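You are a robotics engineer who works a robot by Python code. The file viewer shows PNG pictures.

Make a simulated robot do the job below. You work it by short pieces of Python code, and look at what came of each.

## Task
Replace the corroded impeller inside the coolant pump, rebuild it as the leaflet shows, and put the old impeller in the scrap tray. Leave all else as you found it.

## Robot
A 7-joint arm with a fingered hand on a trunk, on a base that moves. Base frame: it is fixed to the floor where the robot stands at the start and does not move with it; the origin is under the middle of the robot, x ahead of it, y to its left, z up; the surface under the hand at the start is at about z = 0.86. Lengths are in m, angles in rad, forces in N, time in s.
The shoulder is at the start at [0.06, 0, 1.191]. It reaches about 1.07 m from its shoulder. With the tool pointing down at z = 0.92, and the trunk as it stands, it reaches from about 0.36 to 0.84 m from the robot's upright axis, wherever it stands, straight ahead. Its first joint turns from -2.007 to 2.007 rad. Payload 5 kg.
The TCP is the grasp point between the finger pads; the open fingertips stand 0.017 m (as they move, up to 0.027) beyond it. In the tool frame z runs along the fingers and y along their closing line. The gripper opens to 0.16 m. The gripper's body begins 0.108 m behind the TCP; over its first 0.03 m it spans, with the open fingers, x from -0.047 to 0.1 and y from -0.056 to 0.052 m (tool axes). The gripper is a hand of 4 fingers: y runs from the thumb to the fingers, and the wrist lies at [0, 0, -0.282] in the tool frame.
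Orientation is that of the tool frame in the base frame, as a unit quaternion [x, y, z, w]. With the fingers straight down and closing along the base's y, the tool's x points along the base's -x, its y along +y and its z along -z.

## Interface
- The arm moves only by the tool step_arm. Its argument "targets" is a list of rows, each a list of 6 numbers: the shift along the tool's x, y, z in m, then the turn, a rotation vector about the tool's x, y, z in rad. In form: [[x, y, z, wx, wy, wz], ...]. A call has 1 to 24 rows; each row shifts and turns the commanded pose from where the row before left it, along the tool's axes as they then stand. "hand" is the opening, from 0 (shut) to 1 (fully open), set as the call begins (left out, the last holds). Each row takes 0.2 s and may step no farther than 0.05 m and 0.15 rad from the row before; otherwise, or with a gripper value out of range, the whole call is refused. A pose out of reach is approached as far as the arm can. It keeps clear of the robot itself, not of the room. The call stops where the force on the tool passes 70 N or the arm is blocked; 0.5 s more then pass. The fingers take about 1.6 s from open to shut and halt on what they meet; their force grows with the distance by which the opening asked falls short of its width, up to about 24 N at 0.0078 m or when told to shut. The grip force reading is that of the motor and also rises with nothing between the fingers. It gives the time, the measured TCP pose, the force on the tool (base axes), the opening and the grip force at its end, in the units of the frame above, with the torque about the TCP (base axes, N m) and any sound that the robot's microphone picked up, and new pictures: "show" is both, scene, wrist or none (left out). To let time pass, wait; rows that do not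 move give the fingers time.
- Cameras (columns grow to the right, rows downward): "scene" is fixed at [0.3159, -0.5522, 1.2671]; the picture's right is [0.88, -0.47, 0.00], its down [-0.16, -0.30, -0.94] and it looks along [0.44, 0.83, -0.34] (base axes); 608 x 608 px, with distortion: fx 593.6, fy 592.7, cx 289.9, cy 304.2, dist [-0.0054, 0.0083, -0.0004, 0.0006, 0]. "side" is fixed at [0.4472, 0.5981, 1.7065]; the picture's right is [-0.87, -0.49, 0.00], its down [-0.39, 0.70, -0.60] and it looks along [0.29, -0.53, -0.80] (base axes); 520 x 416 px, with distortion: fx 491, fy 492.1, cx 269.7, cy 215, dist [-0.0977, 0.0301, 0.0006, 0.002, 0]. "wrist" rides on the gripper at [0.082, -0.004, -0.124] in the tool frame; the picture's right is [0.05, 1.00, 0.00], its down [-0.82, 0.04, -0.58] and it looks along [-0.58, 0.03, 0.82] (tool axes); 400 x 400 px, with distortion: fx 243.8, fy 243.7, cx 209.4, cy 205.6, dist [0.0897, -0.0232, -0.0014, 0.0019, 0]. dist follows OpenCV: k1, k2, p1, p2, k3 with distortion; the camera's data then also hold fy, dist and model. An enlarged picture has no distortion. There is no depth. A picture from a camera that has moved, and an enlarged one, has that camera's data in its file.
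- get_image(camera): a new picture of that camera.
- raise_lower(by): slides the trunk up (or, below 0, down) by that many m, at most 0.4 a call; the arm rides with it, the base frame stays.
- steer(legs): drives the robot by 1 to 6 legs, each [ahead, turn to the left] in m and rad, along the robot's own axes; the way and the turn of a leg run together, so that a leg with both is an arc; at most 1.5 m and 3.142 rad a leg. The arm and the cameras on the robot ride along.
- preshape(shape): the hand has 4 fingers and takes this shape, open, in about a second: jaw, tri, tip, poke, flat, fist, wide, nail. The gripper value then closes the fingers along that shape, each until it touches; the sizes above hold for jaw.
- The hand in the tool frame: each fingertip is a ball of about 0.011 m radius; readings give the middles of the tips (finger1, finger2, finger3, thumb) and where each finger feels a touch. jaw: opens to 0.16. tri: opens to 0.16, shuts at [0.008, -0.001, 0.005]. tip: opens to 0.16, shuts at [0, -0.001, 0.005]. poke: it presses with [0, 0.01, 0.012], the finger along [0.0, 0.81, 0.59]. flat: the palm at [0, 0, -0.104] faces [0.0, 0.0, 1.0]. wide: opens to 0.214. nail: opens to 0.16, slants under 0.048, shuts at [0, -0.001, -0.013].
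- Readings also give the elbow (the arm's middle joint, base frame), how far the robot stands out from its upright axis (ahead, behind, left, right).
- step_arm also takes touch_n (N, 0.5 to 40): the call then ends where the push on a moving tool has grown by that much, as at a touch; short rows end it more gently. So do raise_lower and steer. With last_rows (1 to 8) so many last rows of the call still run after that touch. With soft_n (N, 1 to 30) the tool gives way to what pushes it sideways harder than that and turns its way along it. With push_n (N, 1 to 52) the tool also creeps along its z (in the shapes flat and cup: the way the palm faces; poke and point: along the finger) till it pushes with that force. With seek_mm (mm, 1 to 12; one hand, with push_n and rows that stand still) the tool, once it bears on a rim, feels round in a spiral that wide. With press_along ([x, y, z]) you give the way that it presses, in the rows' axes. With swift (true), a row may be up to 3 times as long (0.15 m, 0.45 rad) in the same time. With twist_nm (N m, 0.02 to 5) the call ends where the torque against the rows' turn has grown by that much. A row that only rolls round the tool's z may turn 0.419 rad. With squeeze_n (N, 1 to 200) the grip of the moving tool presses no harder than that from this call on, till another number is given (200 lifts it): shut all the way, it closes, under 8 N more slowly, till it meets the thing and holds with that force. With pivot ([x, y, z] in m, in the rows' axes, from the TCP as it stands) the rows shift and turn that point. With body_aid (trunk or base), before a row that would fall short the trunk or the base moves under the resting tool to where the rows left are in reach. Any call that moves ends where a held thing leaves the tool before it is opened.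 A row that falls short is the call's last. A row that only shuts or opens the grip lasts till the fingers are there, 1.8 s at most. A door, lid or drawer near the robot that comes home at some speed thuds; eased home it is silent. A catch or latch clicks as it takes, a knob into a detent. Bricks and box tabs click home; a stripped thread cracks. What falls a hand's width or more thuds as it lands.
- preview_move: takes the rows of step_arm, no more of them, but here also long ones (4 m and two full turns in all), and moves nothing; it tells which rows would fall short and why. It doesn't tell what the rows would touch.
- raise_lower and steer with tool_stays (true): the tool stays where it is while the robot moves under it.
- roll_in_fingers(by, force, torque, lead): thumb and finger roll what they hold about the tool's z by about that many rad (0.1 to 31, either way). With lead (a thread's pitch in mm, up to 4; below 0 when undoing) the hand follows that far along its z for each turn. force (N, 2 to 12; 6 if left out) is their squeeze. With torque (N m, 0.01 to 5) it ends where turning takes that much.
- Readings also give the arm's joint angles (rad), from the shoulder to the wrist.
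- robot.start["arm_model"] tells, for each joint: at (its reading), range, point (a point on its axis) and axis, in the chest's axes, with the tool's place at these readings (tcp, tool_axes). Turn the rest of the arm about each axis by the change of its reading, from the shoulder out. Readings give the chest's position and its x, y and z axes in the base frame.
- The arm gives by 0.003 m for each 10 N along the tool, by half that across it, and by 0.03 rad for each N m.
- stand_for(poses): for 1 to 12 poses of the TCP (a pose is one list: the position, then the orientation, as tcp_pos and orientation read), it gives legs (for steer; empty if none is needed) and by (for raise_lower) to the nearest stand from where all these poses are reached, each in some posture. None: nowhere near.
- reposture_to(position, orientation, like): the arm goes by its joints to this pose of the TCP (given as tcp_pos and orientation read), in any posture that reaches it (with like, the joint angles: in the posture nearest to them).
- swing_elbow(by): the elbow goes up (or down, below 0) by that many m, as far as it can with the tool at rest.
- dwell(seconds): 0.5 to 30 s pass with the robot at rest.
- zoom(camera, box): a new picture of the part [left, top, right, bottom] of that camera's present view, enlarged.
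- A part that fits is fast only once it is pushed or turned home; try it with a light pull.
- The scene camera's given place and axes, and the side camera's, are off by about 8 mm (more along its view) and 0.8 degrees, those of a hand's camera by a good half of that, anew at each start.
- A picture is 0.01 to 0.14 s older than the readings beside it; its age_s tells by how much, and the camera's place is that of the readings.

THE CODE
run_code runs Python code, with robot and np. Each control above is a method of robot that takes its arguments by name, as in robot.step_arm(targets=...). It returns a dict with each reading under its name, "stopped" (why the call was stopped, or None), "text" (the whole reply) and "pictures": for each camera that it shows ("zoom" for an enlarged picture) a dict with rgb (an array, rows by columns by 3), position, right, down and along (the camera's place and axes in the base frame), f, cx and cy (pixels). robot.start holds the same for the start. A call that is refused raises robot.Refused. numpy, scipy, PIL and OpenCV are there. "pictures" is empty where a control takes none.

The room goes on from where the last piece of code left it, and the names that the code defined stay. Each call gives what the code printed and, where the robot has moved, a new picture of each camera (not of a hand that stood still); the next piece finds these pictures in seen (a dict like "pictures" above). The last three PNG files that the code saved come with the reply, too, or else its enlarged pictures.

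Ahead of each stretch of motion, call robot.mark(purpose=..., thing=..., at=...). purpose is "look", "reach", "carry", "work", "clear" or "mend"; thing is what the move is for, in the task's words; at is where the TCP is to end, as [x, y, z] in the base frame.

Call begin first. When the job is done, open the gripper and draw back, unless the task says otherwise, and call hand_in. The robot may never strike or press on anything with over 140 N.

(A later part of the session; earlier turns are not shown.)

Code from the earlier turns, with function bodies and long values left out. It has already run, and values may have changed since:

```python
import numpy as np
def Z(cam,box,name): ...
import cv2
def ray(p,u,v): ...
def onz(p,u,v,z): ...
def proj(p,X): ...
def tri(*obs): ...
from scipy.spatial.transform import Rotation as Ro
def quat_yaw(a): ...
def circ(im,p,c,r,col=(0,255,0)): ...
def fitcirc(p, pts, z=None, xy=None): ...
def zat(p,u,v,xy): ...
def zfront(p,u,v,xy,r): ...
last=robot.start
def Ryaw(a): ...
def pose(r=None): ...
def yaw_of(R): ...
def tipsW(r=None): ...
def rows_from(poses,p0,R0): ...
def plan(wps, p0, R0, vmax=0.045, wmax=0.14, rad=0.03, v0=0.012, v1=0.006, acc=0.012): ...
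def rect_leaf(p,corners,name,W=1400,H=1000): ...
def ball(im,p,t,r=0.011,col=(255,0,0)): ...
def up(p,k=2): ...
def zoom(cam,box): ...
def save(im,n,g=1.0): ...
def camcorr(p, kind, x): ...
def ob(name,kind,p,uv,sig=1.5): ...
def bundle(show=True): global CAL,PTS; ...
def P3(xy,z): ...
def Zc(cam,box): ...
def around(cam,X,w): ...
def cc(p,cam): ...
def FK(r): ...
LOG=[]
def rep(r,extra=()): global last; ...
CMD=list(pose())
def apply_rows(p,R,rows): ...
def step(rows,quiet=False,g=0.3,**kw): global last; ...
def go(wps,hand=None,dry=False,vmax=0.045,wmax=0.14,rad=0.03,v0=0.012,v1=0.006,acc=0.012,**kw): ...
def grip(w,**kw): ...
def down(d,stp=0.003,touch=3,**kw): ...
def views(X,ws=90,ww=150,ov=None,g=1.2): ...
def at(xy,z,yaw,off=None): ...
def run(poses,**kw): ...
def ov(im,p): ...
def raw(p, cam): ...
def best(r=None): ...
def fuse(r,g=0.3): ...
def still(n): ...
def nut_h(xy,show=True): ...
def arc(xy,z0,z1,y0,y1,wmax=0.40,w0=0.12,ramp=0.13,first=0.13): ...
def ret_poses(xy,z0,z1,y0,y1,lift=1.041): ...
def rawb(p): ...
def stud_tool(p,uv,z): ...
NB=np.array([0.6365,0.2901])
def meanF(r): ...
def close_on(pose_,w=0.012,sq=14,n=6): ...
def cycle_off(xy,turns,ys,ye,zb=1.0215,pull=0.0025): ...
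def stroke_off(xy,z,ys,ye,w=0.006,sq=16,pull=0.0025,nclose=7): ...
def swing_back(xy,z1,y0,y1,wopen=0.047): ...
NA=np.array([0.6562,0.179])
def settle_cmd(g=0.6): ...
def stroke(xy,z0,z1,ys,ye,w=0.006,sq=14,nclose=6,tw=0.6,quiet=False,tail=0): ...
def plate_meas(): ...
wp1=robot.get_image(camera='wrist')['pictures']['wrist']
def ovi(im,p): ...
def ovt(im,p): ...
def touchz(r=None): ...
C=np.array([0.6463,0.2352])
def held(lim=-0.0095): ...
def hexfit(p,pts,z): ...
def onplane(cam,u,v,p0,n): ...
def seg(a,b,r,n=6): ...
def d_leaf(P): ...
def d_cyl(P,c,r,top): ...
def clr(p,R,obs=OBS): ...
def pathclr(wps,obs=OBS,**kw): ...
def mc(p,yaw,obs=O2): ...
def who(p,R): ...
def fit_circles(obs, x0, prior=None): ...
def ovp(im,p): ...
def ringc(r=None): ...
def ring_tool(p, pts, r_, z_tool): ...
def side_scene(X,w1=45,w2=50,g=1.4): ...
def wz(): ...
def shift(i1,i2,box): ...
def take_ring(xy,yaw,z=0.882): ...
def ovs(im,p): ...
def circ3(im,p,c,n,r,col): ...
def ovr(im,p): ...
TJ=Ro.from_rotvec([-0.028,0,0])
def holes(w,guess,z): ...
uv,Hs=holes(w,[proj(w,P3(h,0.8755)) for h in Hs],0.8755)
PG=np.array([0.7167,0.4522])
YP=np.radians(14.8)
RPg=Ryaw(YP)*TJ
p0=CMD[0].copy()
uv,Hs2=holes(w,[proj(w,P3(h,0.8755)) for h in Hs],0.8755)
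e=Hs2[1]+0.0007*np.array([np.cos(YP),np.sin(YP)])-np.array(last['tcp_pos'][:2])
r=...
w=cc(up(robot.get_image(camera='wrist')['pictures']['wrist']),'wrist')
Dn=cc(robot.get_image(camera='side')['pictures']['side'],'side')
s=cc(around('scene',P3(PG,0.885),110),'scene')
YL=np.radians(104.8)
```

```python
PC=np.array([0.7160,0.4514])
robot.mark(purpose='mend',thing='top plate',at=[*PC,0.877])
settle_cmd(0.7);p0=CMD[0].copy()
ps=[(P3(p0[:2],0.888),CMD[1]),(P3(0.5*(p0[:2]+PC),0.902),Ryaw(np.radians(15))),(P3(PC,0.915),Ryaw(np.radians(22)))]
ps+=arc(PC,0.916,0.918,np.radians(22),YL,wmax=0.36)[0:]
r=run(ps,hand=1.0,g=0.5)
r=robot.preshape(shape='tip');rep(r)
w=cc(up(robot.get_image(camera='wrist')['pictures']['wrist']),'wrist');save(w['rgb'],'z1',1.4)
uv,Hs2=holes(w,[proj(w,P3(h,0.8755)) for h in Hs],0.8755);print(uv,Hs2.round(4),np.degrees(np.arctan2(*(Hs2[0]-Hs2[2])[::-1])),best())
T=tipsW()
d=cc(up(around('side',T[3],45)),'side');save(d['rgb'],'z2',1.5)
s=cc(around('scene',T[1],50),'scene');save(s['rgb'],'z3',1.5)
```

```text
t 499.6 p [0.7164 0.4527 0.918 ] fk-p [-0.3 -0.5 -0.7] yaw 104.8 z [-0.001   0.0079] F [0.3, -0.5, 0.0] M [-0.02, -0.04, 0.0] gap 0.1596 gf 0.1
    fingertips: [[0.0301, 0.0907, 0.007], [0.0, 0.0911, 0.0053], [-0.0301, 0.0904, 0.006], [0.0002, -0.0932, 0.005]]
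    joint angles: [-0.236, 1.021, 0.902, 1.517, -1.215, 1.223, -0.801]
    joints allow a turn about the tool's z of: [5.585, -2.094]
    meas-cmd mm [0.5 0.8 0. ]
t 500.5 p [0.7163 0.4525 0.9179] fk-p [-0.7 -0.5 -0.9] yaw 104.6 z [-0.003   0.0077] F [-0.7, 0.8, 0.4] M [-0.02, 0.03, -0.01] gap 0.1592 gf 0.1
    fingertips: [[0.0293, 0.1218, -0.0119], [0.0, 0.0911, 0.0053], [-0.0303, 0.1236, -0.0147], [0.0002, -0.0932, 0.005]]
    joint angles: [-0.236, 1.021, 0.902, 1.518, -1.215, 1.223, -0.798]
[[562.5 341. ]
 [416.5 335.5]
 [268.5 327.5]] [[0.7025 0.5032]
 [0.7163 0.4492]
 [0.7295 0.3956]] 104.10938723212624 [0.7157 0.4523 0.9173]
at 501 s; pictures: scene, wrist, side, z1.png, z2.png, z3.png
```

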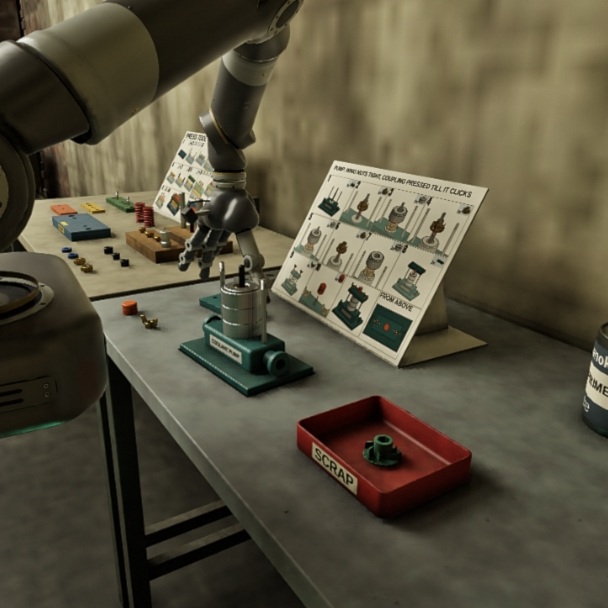

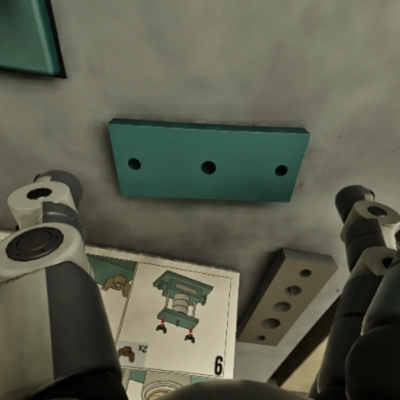

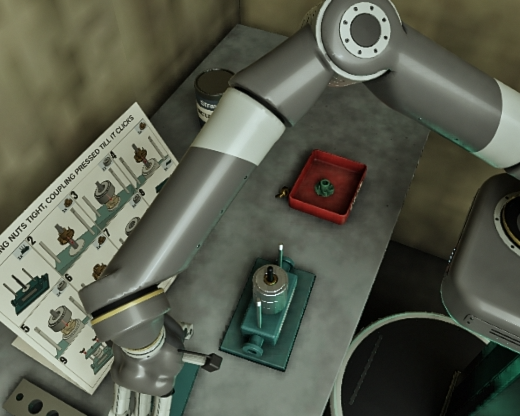

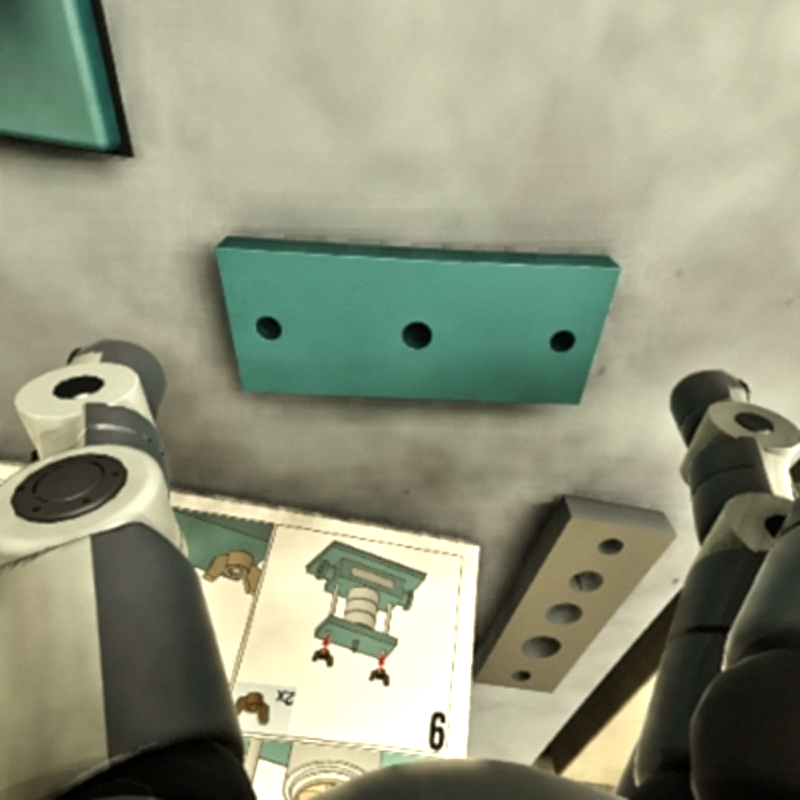

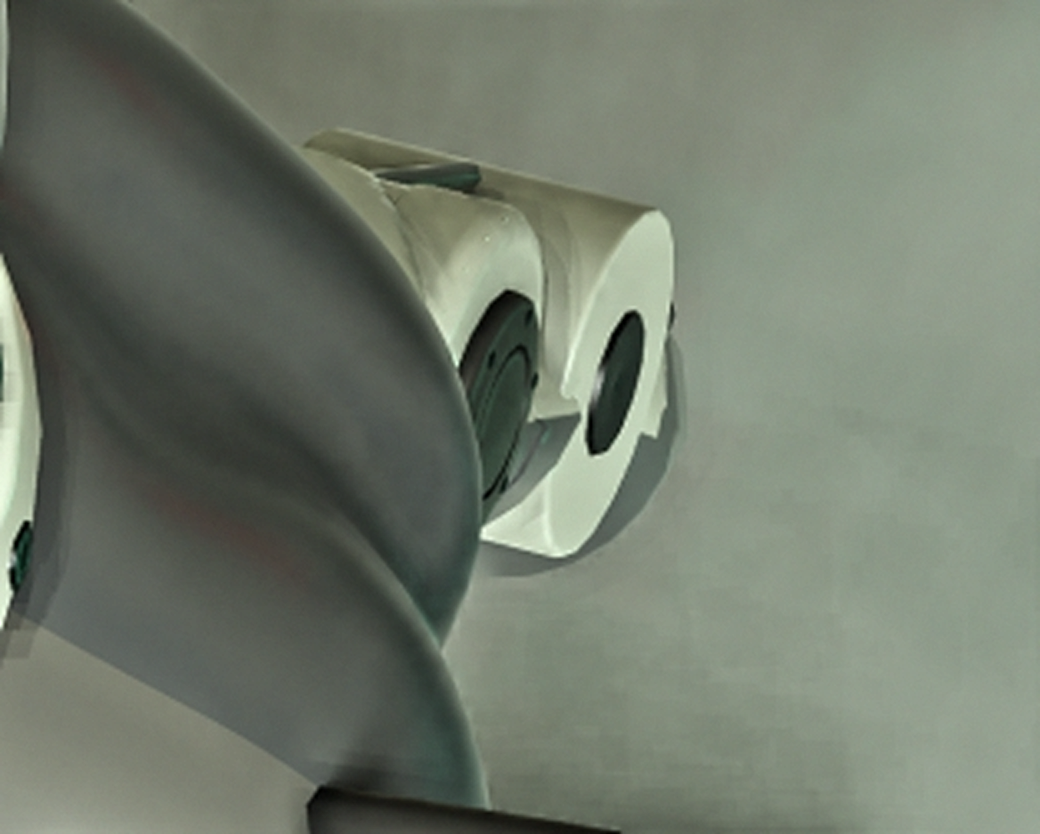

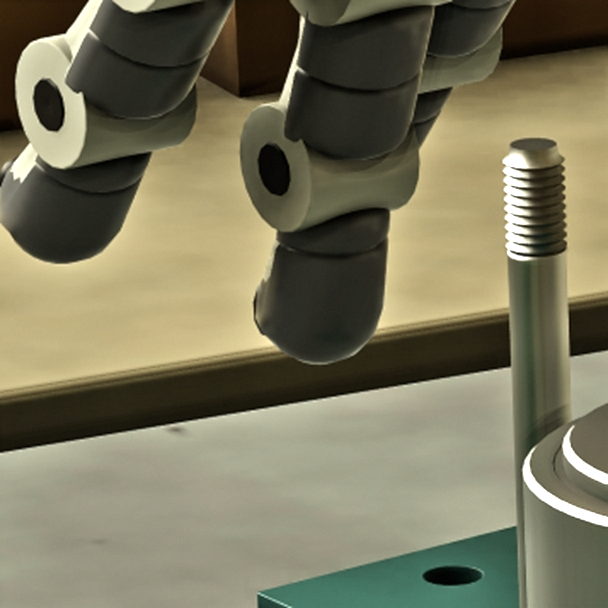

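```python
print(np.linalg.norm(onz(w,217,247,0.8755)-onz(w,619,267,0.8755)))
xy=CMD[0][:2]+[-0.0002,-0.0015];RL=Ryaw(YL)
r=run([(P3(xy,z),RL) for z in (0.912,0.907,0.902,0.897,0.892,0.887,0.883,0.880,0.8785,0.877,0.876,0.875,0.874,0.873)],hand=0.149/0.16,touch_n=2,g=0.3)
print(best())
w=cc(up(robot.get_image(camera='wrist')['pictures']['wrist']),'wrist');save(w['rgb'],'z1',1.4)
uv,Hs2=holes(w,[proj(w,P3(h,0.8755)) for h in Hs],0.8755);p,R=pose(last);print(uv,R.inv().apply(np.c_[Hs2,[0.8755]*3]-p).round(4))
s=cc(around('scene',tipsW()[1],50),'scene');save(s['rgb'],'z3',1.5)
```

```text
0.13662508363197062
t 503.8 p [0.7145 0.4502 0.8763] fk-p [-0.1  0.1 -0.2] yaw 104.9 z [ 0.0003 -0.002 ] F [-0.4, 0.5, 0.7] M [0.04, 0.02, 0.0] gap 0.1482 gf 0.0
    fingertips: [[0.0301, 0.1244, -0.0138], [0.0008, 0.0858, 0.0061], [-0.0295, 0.1189, -0.01], [-0.0004, -0.0864, 0.0041]]
    touch: [-, [0.0001, 0.0848, 0.0164], -, [-0.0002, -0.0869, 0.0168]]
    joint angles: [-0.262, 1.075, 0.857, 1.517, -1.237, 1.162, -0.759]
    joints allow a turn about the tool's z of: [5.411, -2.269]
    stopped in row 14: the force on the tool changed by as much as was asked; the commanded pose now lies on the row's line, as far along as the tool got
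    meas-cmd mm [-1.2 -0.5  0. ]
[0.7142 0.4502 0.876 ]
[[600.5 405.5]
 [424.  397. ]
 [243.5 388.5]] [[-0.0012  0.0558  0.0007]
 [-0.0004  0.0003  0.0008]
 [ 0.0001 -0.0552  0.0009]]
at 504 s; pictures: scene, wrist, side, z1.png, z3.png
```

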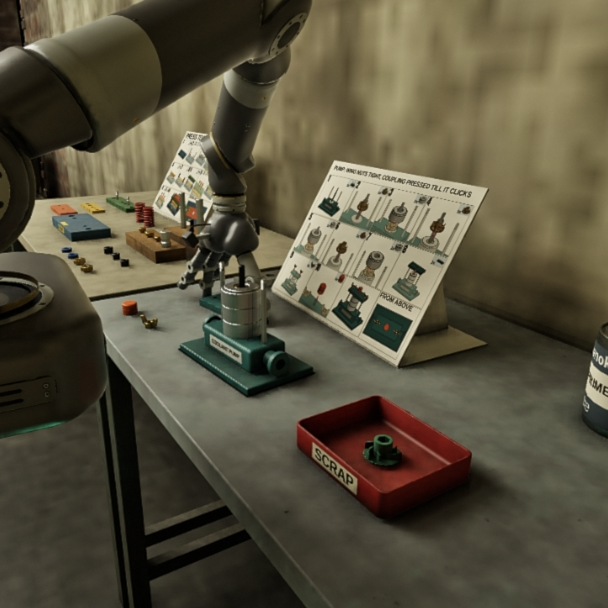

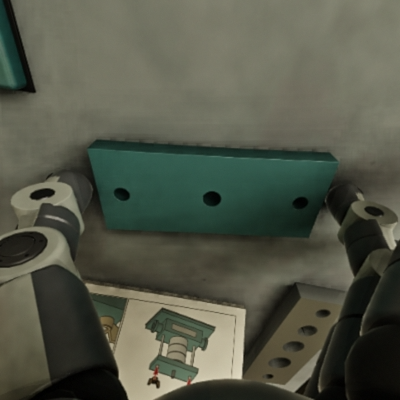

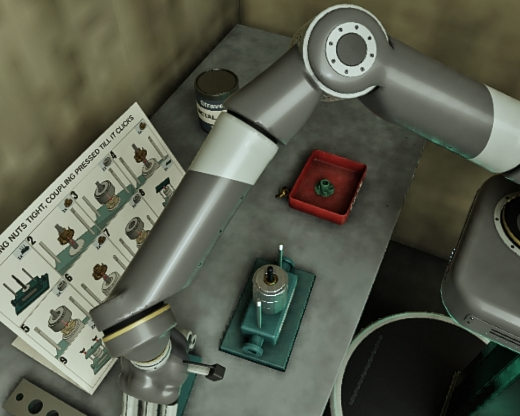

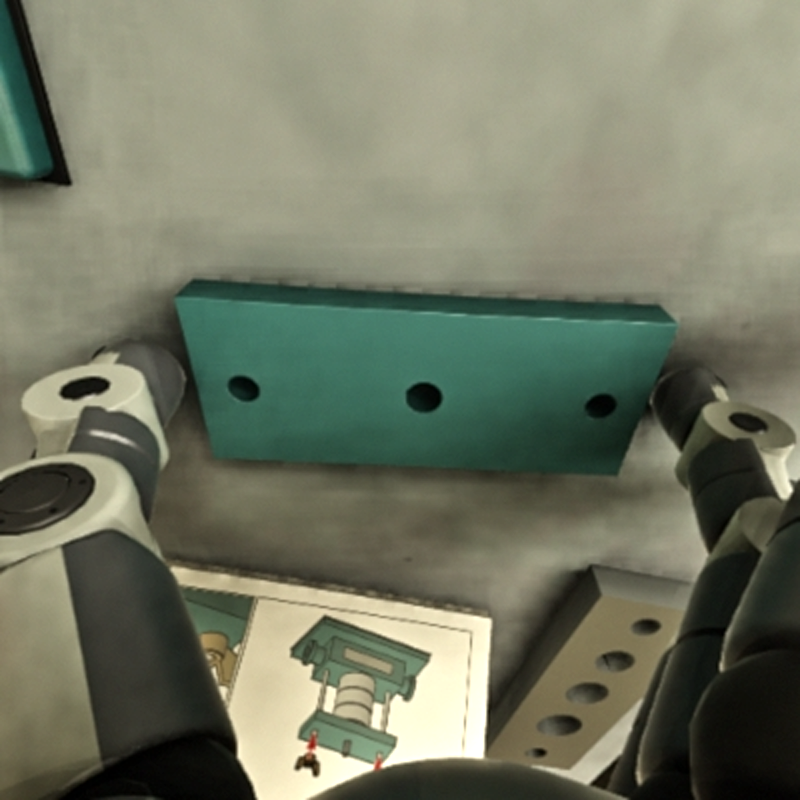

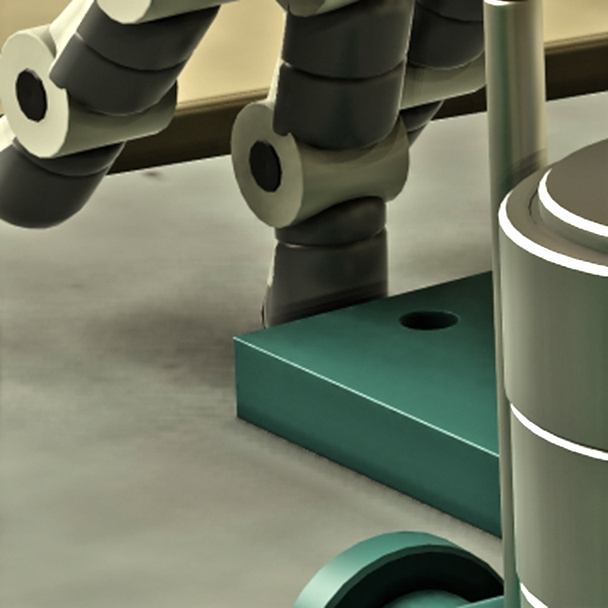

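```python
r=step(rows_from([(CMD[0]+[0,0,0.0001],RL)],*CMD)+still(7),hand=0.10/0.16,squeeze_n=200,g=0.2)
t=touchz();ok=bool(t[1] and t[3]) and not r['stopped'] and r['finger_force']>20
print(ok,[np.round(np.array(q)-f,4) for q,f in zip(t,last['fingertips']) if q])
robot.mark(purpose='carry',thing='top plate',at=[C[0],C[1],1.0])
def wf(): return robot.get_image(camera='wrist')['pictures']['wrist']
w0=wf()
if ok:
    r=run([(CMD[0]+[0,0,dz],RL) for dz in (0.002,0.005,0.008,0.011,0.012)],g=0.2)
    w1=wf();r=robot.dwell(seconds=1.5);rep(r);w2=wf()
    t=touchz();print([np.round(np.array(q)-f,4) for q,f in zip(t,last['fingertips']) if q])
    for ww in (w0,w1,w2): print(holes(up(ww),uv,0.8755)[0].ravel())
    save(np.hstack([up(w0)['rgb'],up(w2)['rgb']]),'z1',1.4)
s=cc(around('scene',tipsW()[1],70),'scene');save(s['rgb'],'z3',1.5)
```

```text
t 505.7 p [0.7155 0.4507 0.8785] fk-p [-1.  -0.3 -1.8] yaw 104.9 z [0. 0.] F [-0.4, 0.2, 4.2] M [0.0, -0.03, 0.05] gap 0.1404 gf 24.4
    mean force: [-0.11, 0.85, 3.12]
    fingertips: [[0.0297, 0.0985, 0.0024], [0.0003, 0.0765, 0.0072], [-0.0299, 0.1031, 0.0011], [-0.0002, -0.0803, 0.004]]
    touch: [-, [0.0002, 0.0708, 0.0082], -, [0.0004, -0.0749, 0.0071]]
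    joint angles: [-0.26, 1.075, 0.859, 1.517, -1.237, 1.162, -0.759]
    joints allow a turn about the tool's z of: [5.411, -2.269]
    meas-cmd mm [0.2 0.2 2.2]
True [array([-0.0001, -0.0057,  0.001 ]), array([0.0006, 0.0054, 0.0031])]
t 507.2 p [0.7151 0.4503 0.8872] fk-p [-0.9  0.6  1.1] yaw 104.9 z [ 0.0003 -0.002 ] F [0.7, -0.1, -7.9] M [0.02, 0.01, -0.01] gap 0.1368 gf 24.3
    fingertips: [[0.0308, 0.0937, 0.0054], [0.0003, 0.0765, 0.0072], [-0.0299, 0.0992, 0.0023], [0.0001, -0.0804, 0.0051]]
    touch: [-, [0.0, 0.0684, 0.0069], -, [-0.0004, -0.0707, 0.0033]]
    joint angles: [-0.257, 1.054, 0.866, 1.522, -1.227, 1.176, -0.771]
    joints allow a turn about the tool's z of: [5.411, -2.269]
    meas-cmd mm [-0.2 -0.2 -1.1]
t 508.7 p [0.7162 0.4501 0.8869] fk-p [-1.   0.2  0.1] yaw 104.9 z [-0.0017 -0.0022] F [0.9, 0.3, -7.4] M [0.02, 0.02, -0.02] gap 0.1368 gf 24.2
    mean force: [-0.11, -0.12, -7.48]
    fingertips: [[0.0308, 0.0937, 0.0054], [0.0003, 0.0765, 0.0072], [-0.0299, 0.0992, 0.0023], [0.0001, -0.0804, 0.0051]]
    touch: [-, [0.0005, 0.0695, 0.0061], -, [0.0001, -0.0707, 0.004]]
    joint angles: [-0.257, 1.056, 0.864, 1.52, -1.227, 1.176, -0.771]
[array([ 0.0002, -0.007 , -0.0011]), array([ 0.    ,  0.0097, -0.0011])]
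[596.  403.5 420.  395.5 239.  387. ]
[596.  402.5 419.5 394.  240.5 384.5]
[595.5 402.5 419.5 394.  240.5 384.5]
at 509 s; pictures: scene, wrist, side, z1.png, z3.png
```

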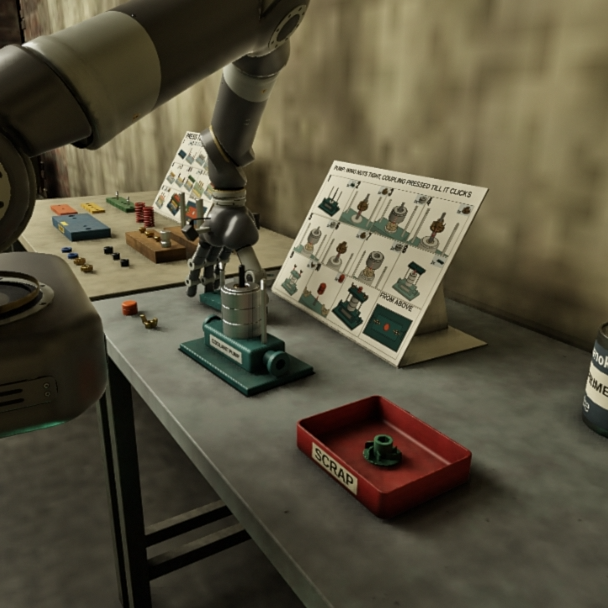

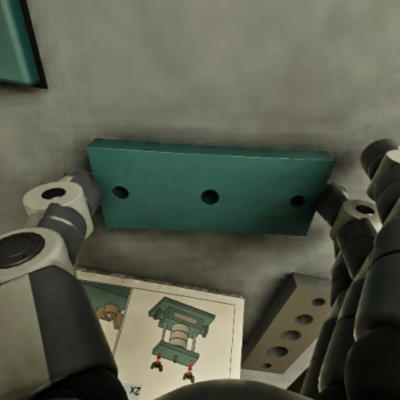

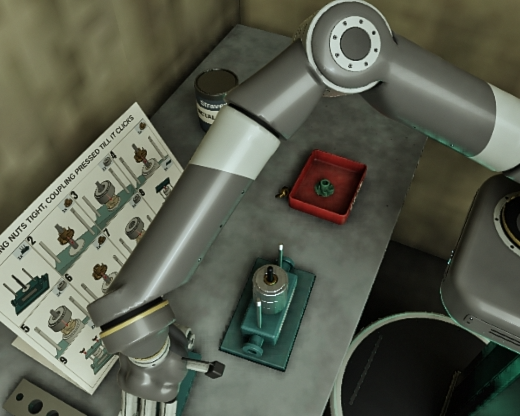

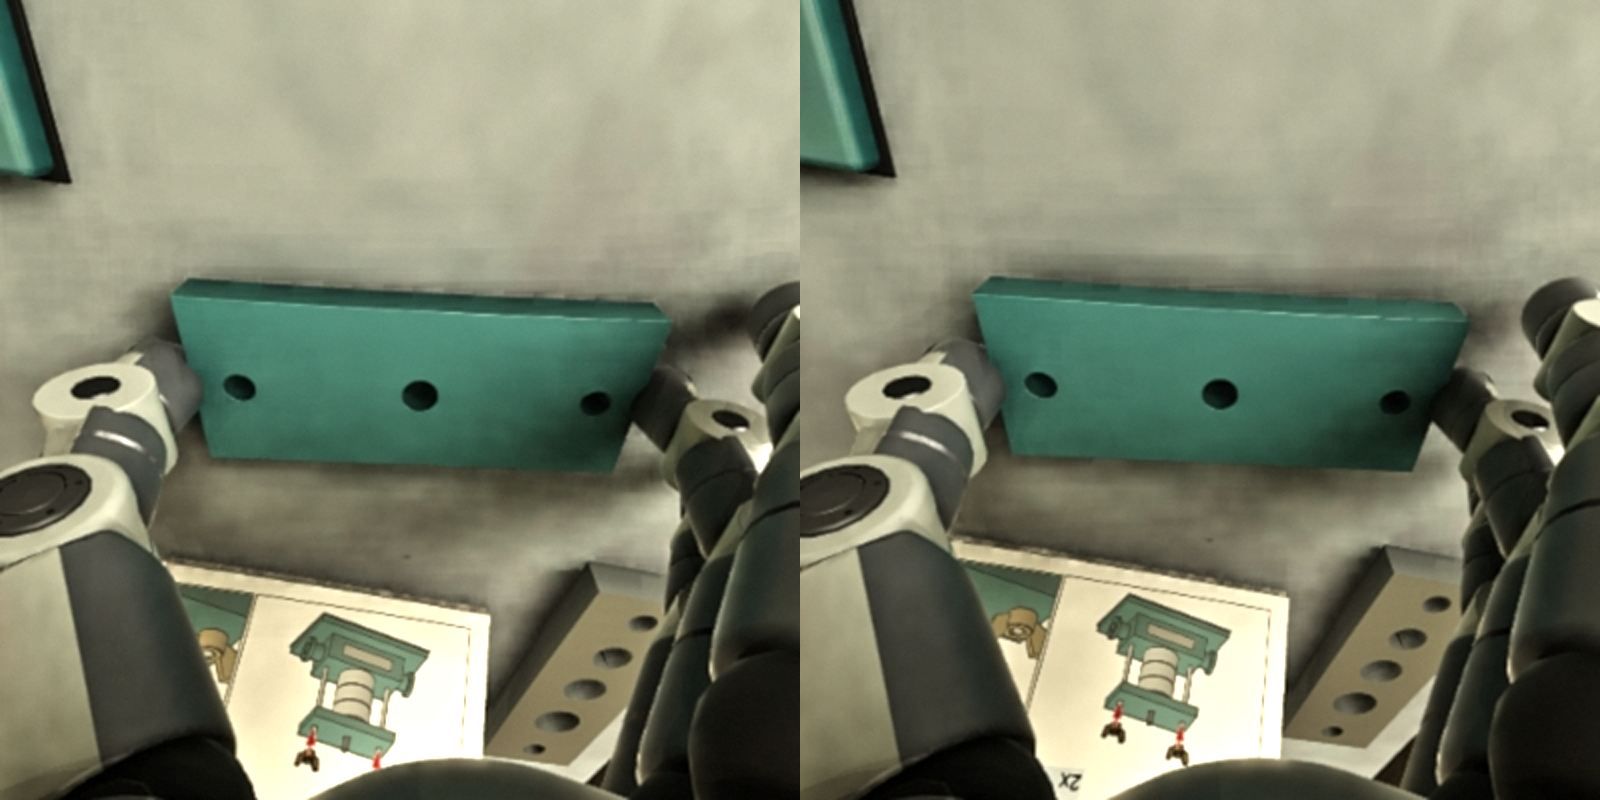

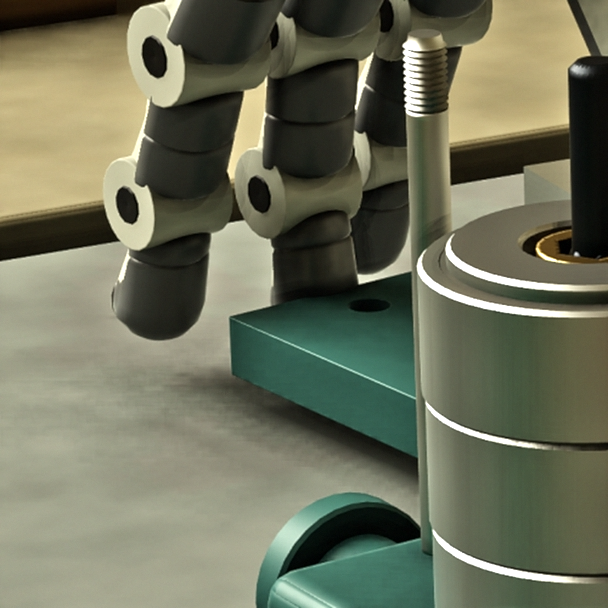

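```python
p,R=pose(last);wq=cc(up(w2),'wrist');uv2,_=holes(wq,uv,0.8755)
Ht=np.array([R.inv().apply(onplane(wq,u,v,p+R.apply([0,0,0.0015]),R.apply([0,0,1]))-p) for u,v in uv2]);print(Ht.round(4))
YA=np.radians(100.15);RA=Ryaw(YA)
PT=np.array(C)-RA.apply([Ht[:,0].mean(),Ht[:,1].mean(),0])[:2];print(PT)
W=[(P3(CMD[0][:2]+[0,0.002],0.98),RL),(np.array([0.70,0.41,1.056]),RL),(P3(PT,1.06),RA),(P3(PT,1.037),RA)]
r=go(W,rad=0.03,v0=0.004,acc=0.004,v1=0.003,vmax=0.026)
print(best())
w=cc(up(wf()),'wrist');save(w['rgb'],'z3',1.4)
d,s=side_scene(P3(C,1.02),120,110)
```

```text
[[-0.001   0.0549  0.0015]
 [-0.0002 -0.001   0.0015]
 [ 0.0007 -0.0564  0.0015]]
[0.646 0.236]
t 513.1 p [0.6458 0.2353 1.037 ] fk-p [-0.9  1.5 -0.7] yaw 100.0 z [-0.0018 -0.0022] F [0.7, 0.5, -7.7] M [0.0, 0.01, 0.02] gap 0.1368 gf 24.2
    fingertips: [[0.0308, 0.0937, 0.0054], [0.0003, 0.0765, 0.0072], [-0.0299, 0.0992, 0.0023], [0.0001, -0.0804, 0.0051]]
    touch: [-, [0.0004, 0.0687, 0.0071], -, [-0.0003, -0.0708, 0.0041]]
    joint angles: [0.475, 0.499, 1.253, 2.135, -0.895, 1.094, -0.918]
    joints allow a turn about the tool's z of: [4.363, -2.269]
    meas-cmd mm [-0.2 -0.7  0. ]
[0.6451 0.236  1.0365]
at 513 s; pictures: scene, wrist, side, z3.png, z1.png, z2.png
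```

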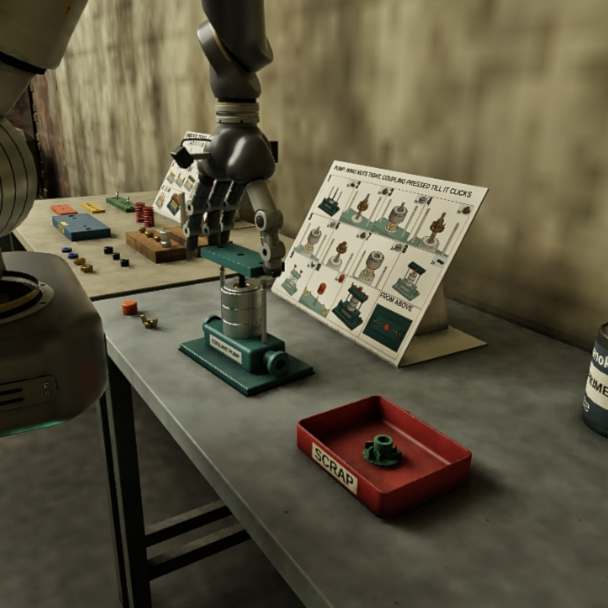

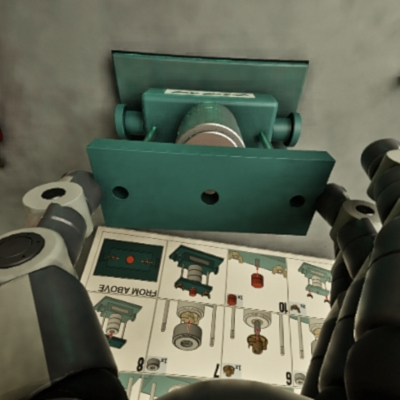

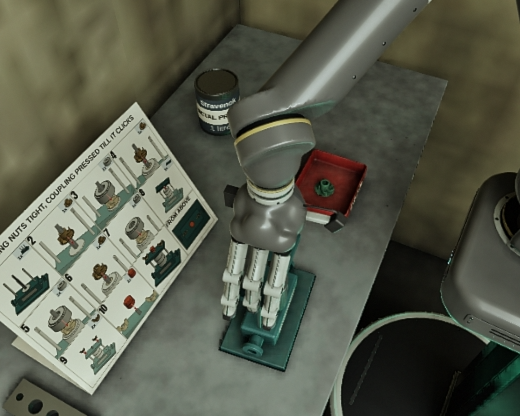

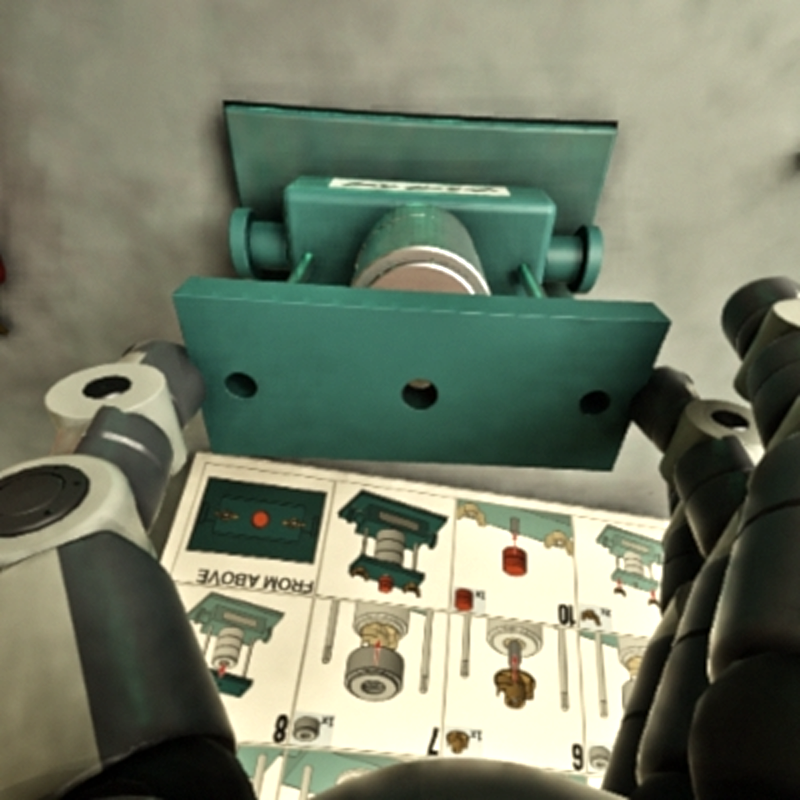

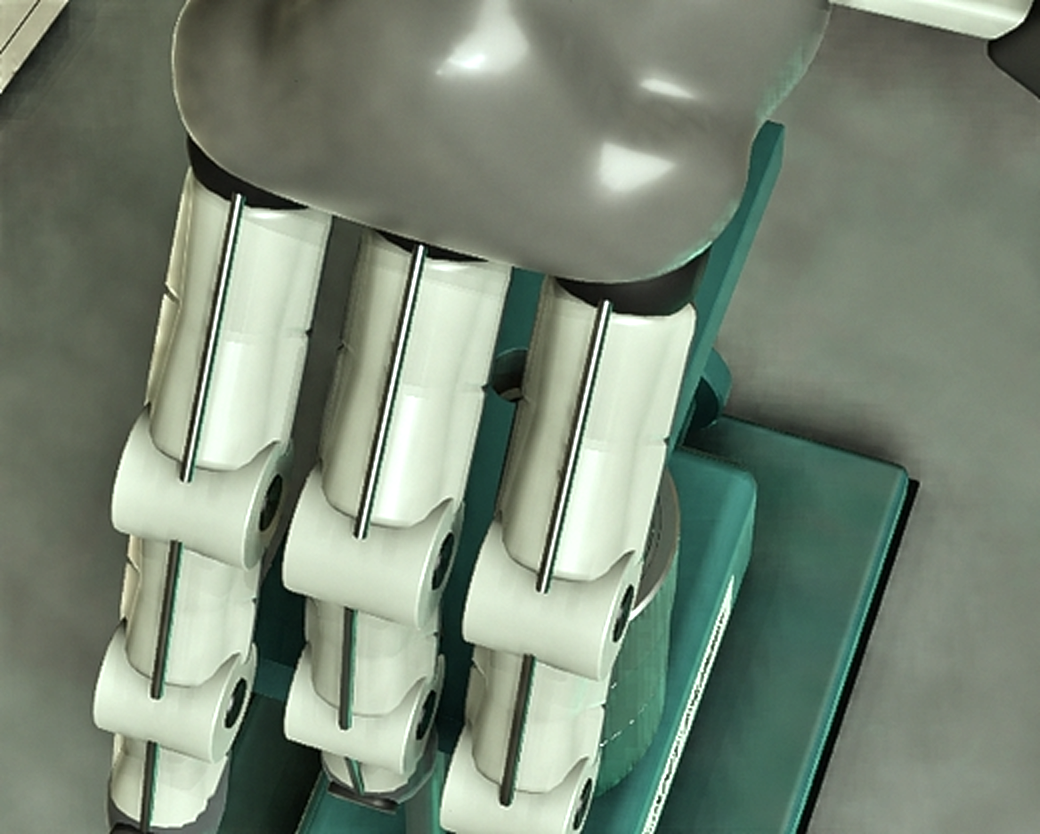

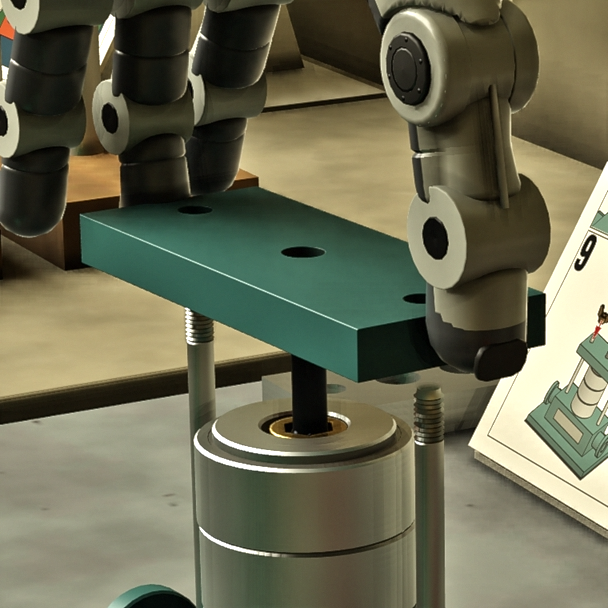

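```python
p,R=pose(last)
uv3,Hw=holes(w,uv2,p[2]-0.0015);print(Hw.round(4),np.degrees(np.arctan2(*(Hw[0]-Hw[2])[::-1])))
zr=cc(up(zoom('wrist',[140,85,280,225])),'wrist');save(zr['rgb'],'z1',1.4)
s=cc(zoom('scene',[198,232,278,312]),'scene');save(cv2.resize(s['rgb'],None,fx=1.5,fy=1.5,interpolation=cv2.INTER_CUBIC),'z2',1.5)
im=zr['rgb'].copy();circ(im,zr,[*C,0.9815],0.030);circ(im,zr,[*C,0.985],0.0243);circ(im,zr,[*NA,0.9094],0.004,(255,0,0));circ(im,zr,[*NB,0.9094],0.004,(255,0,0))
for h in (C,NA,NB): circ(im,zr,[*h,p[2]-0.0015],0.0058 if h is C else 0.005,(255,255,0))
save(im,'z1',1.4)
```

```text
[[0.6374 0.2904]
 [0.647  0.2355]
 [0.6551 0.1808]] 99.14806960679662
at 513 s; pictures: z2.png, z1.png
```

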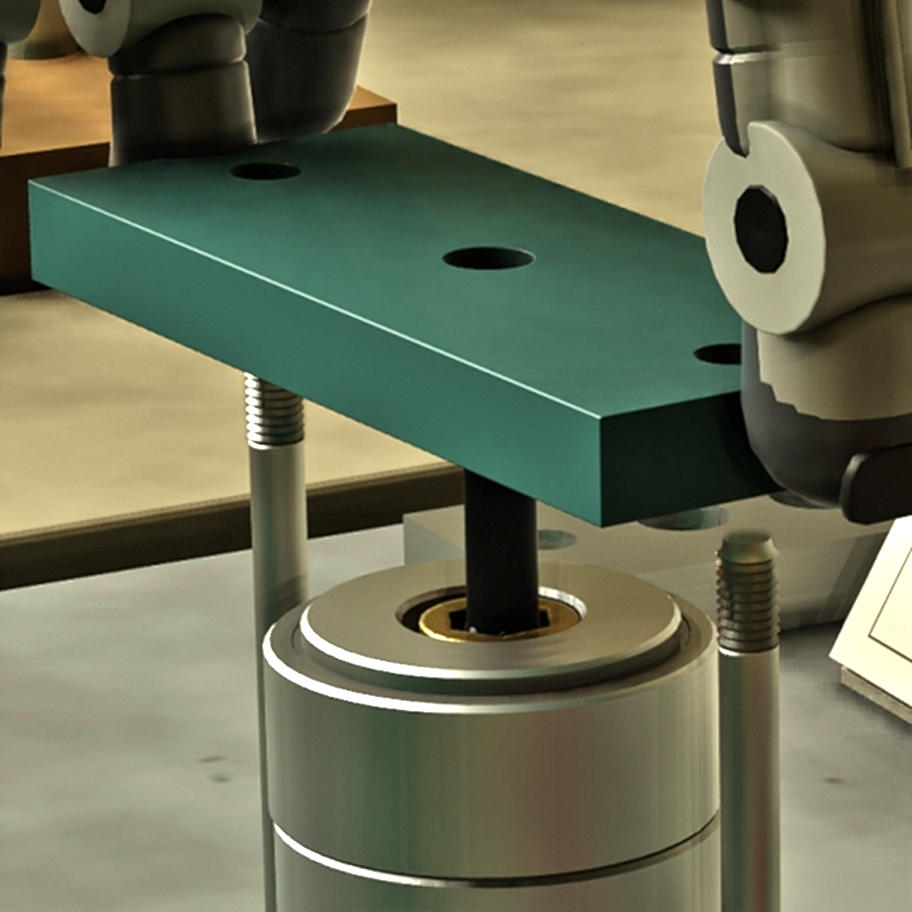

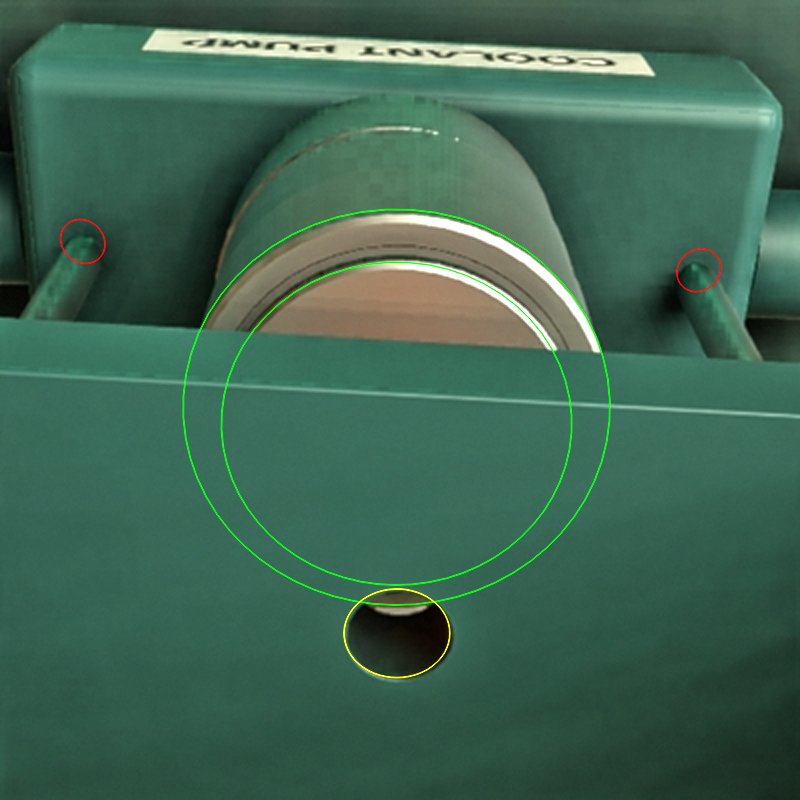

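```python
xy=CMD[0][:2]+0.0010*np.array([0.984,0.176]);RA=Ryaw(YA+np.radians(0.9))
zs=[1.036,1.0345,1.033,1.031,1.029,1.027,1.025,1.023,1.020,1.016,1.012,1.008,1.005,1.003,1.001,0.9995,0.998,0.997]
r=run([(P3(xy,z),RA) for z in zs],touch_n=6,g=0.2)
print(r['stopped'],best())
w=cc(up(wf()),'wrist');save(w['rgb'],'z3',1.4)
s=cc(zoom('scene',[198,240,278,320]),'scene');save(cv2.resize(s['rgb'],None,fx=1.5,fy=1.5,interpolation=cv2.INTER_CUBIC),'z2',1.5)
```

```text
t 517.1 p [0.6467 0.237  1.0031] fk-p [-0.1 -0.4 -1.1] yaw 101.0 z [-0.004  -0.0004] F [0.1, -0.3, -5.7] M [0.05, 0.01, -0.07] gap 0.1367 gf 24.4
    fingertips: [[0.0308, 0.0937, 0.0054], [0.0003, 0.0765, 0.0072], [-0.0299, 0.0992, 0.0023], [0.0001, -0.0804, 0.0051]]
    touch: [-, [0.0001, 0.0691, 0.0066], -, [-0.0003, -0.0708, 0.0041]]
    joint angles: [0.4, 0.553, 1.164, 2.157, -0.953, 1.021, -0.853]
    joints allow a turn about the tool's z of: [4.363, -2.269]
    stopped in row 17: the force on the tool changed by as much as was asked; the commanded pose now lies on the row's line, as far along as the tool got
    meas-cmd mm [-0.3  0.9  0. ]
stopped in row 17: the force on the tool changed by as much as was asked; the commanded pose now lies on the row's line, as far along as the tool got [0.6464 0.2368 1.0023]
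at 517 s; pictures: scene, wrist, side, z3.png, z2.png
```

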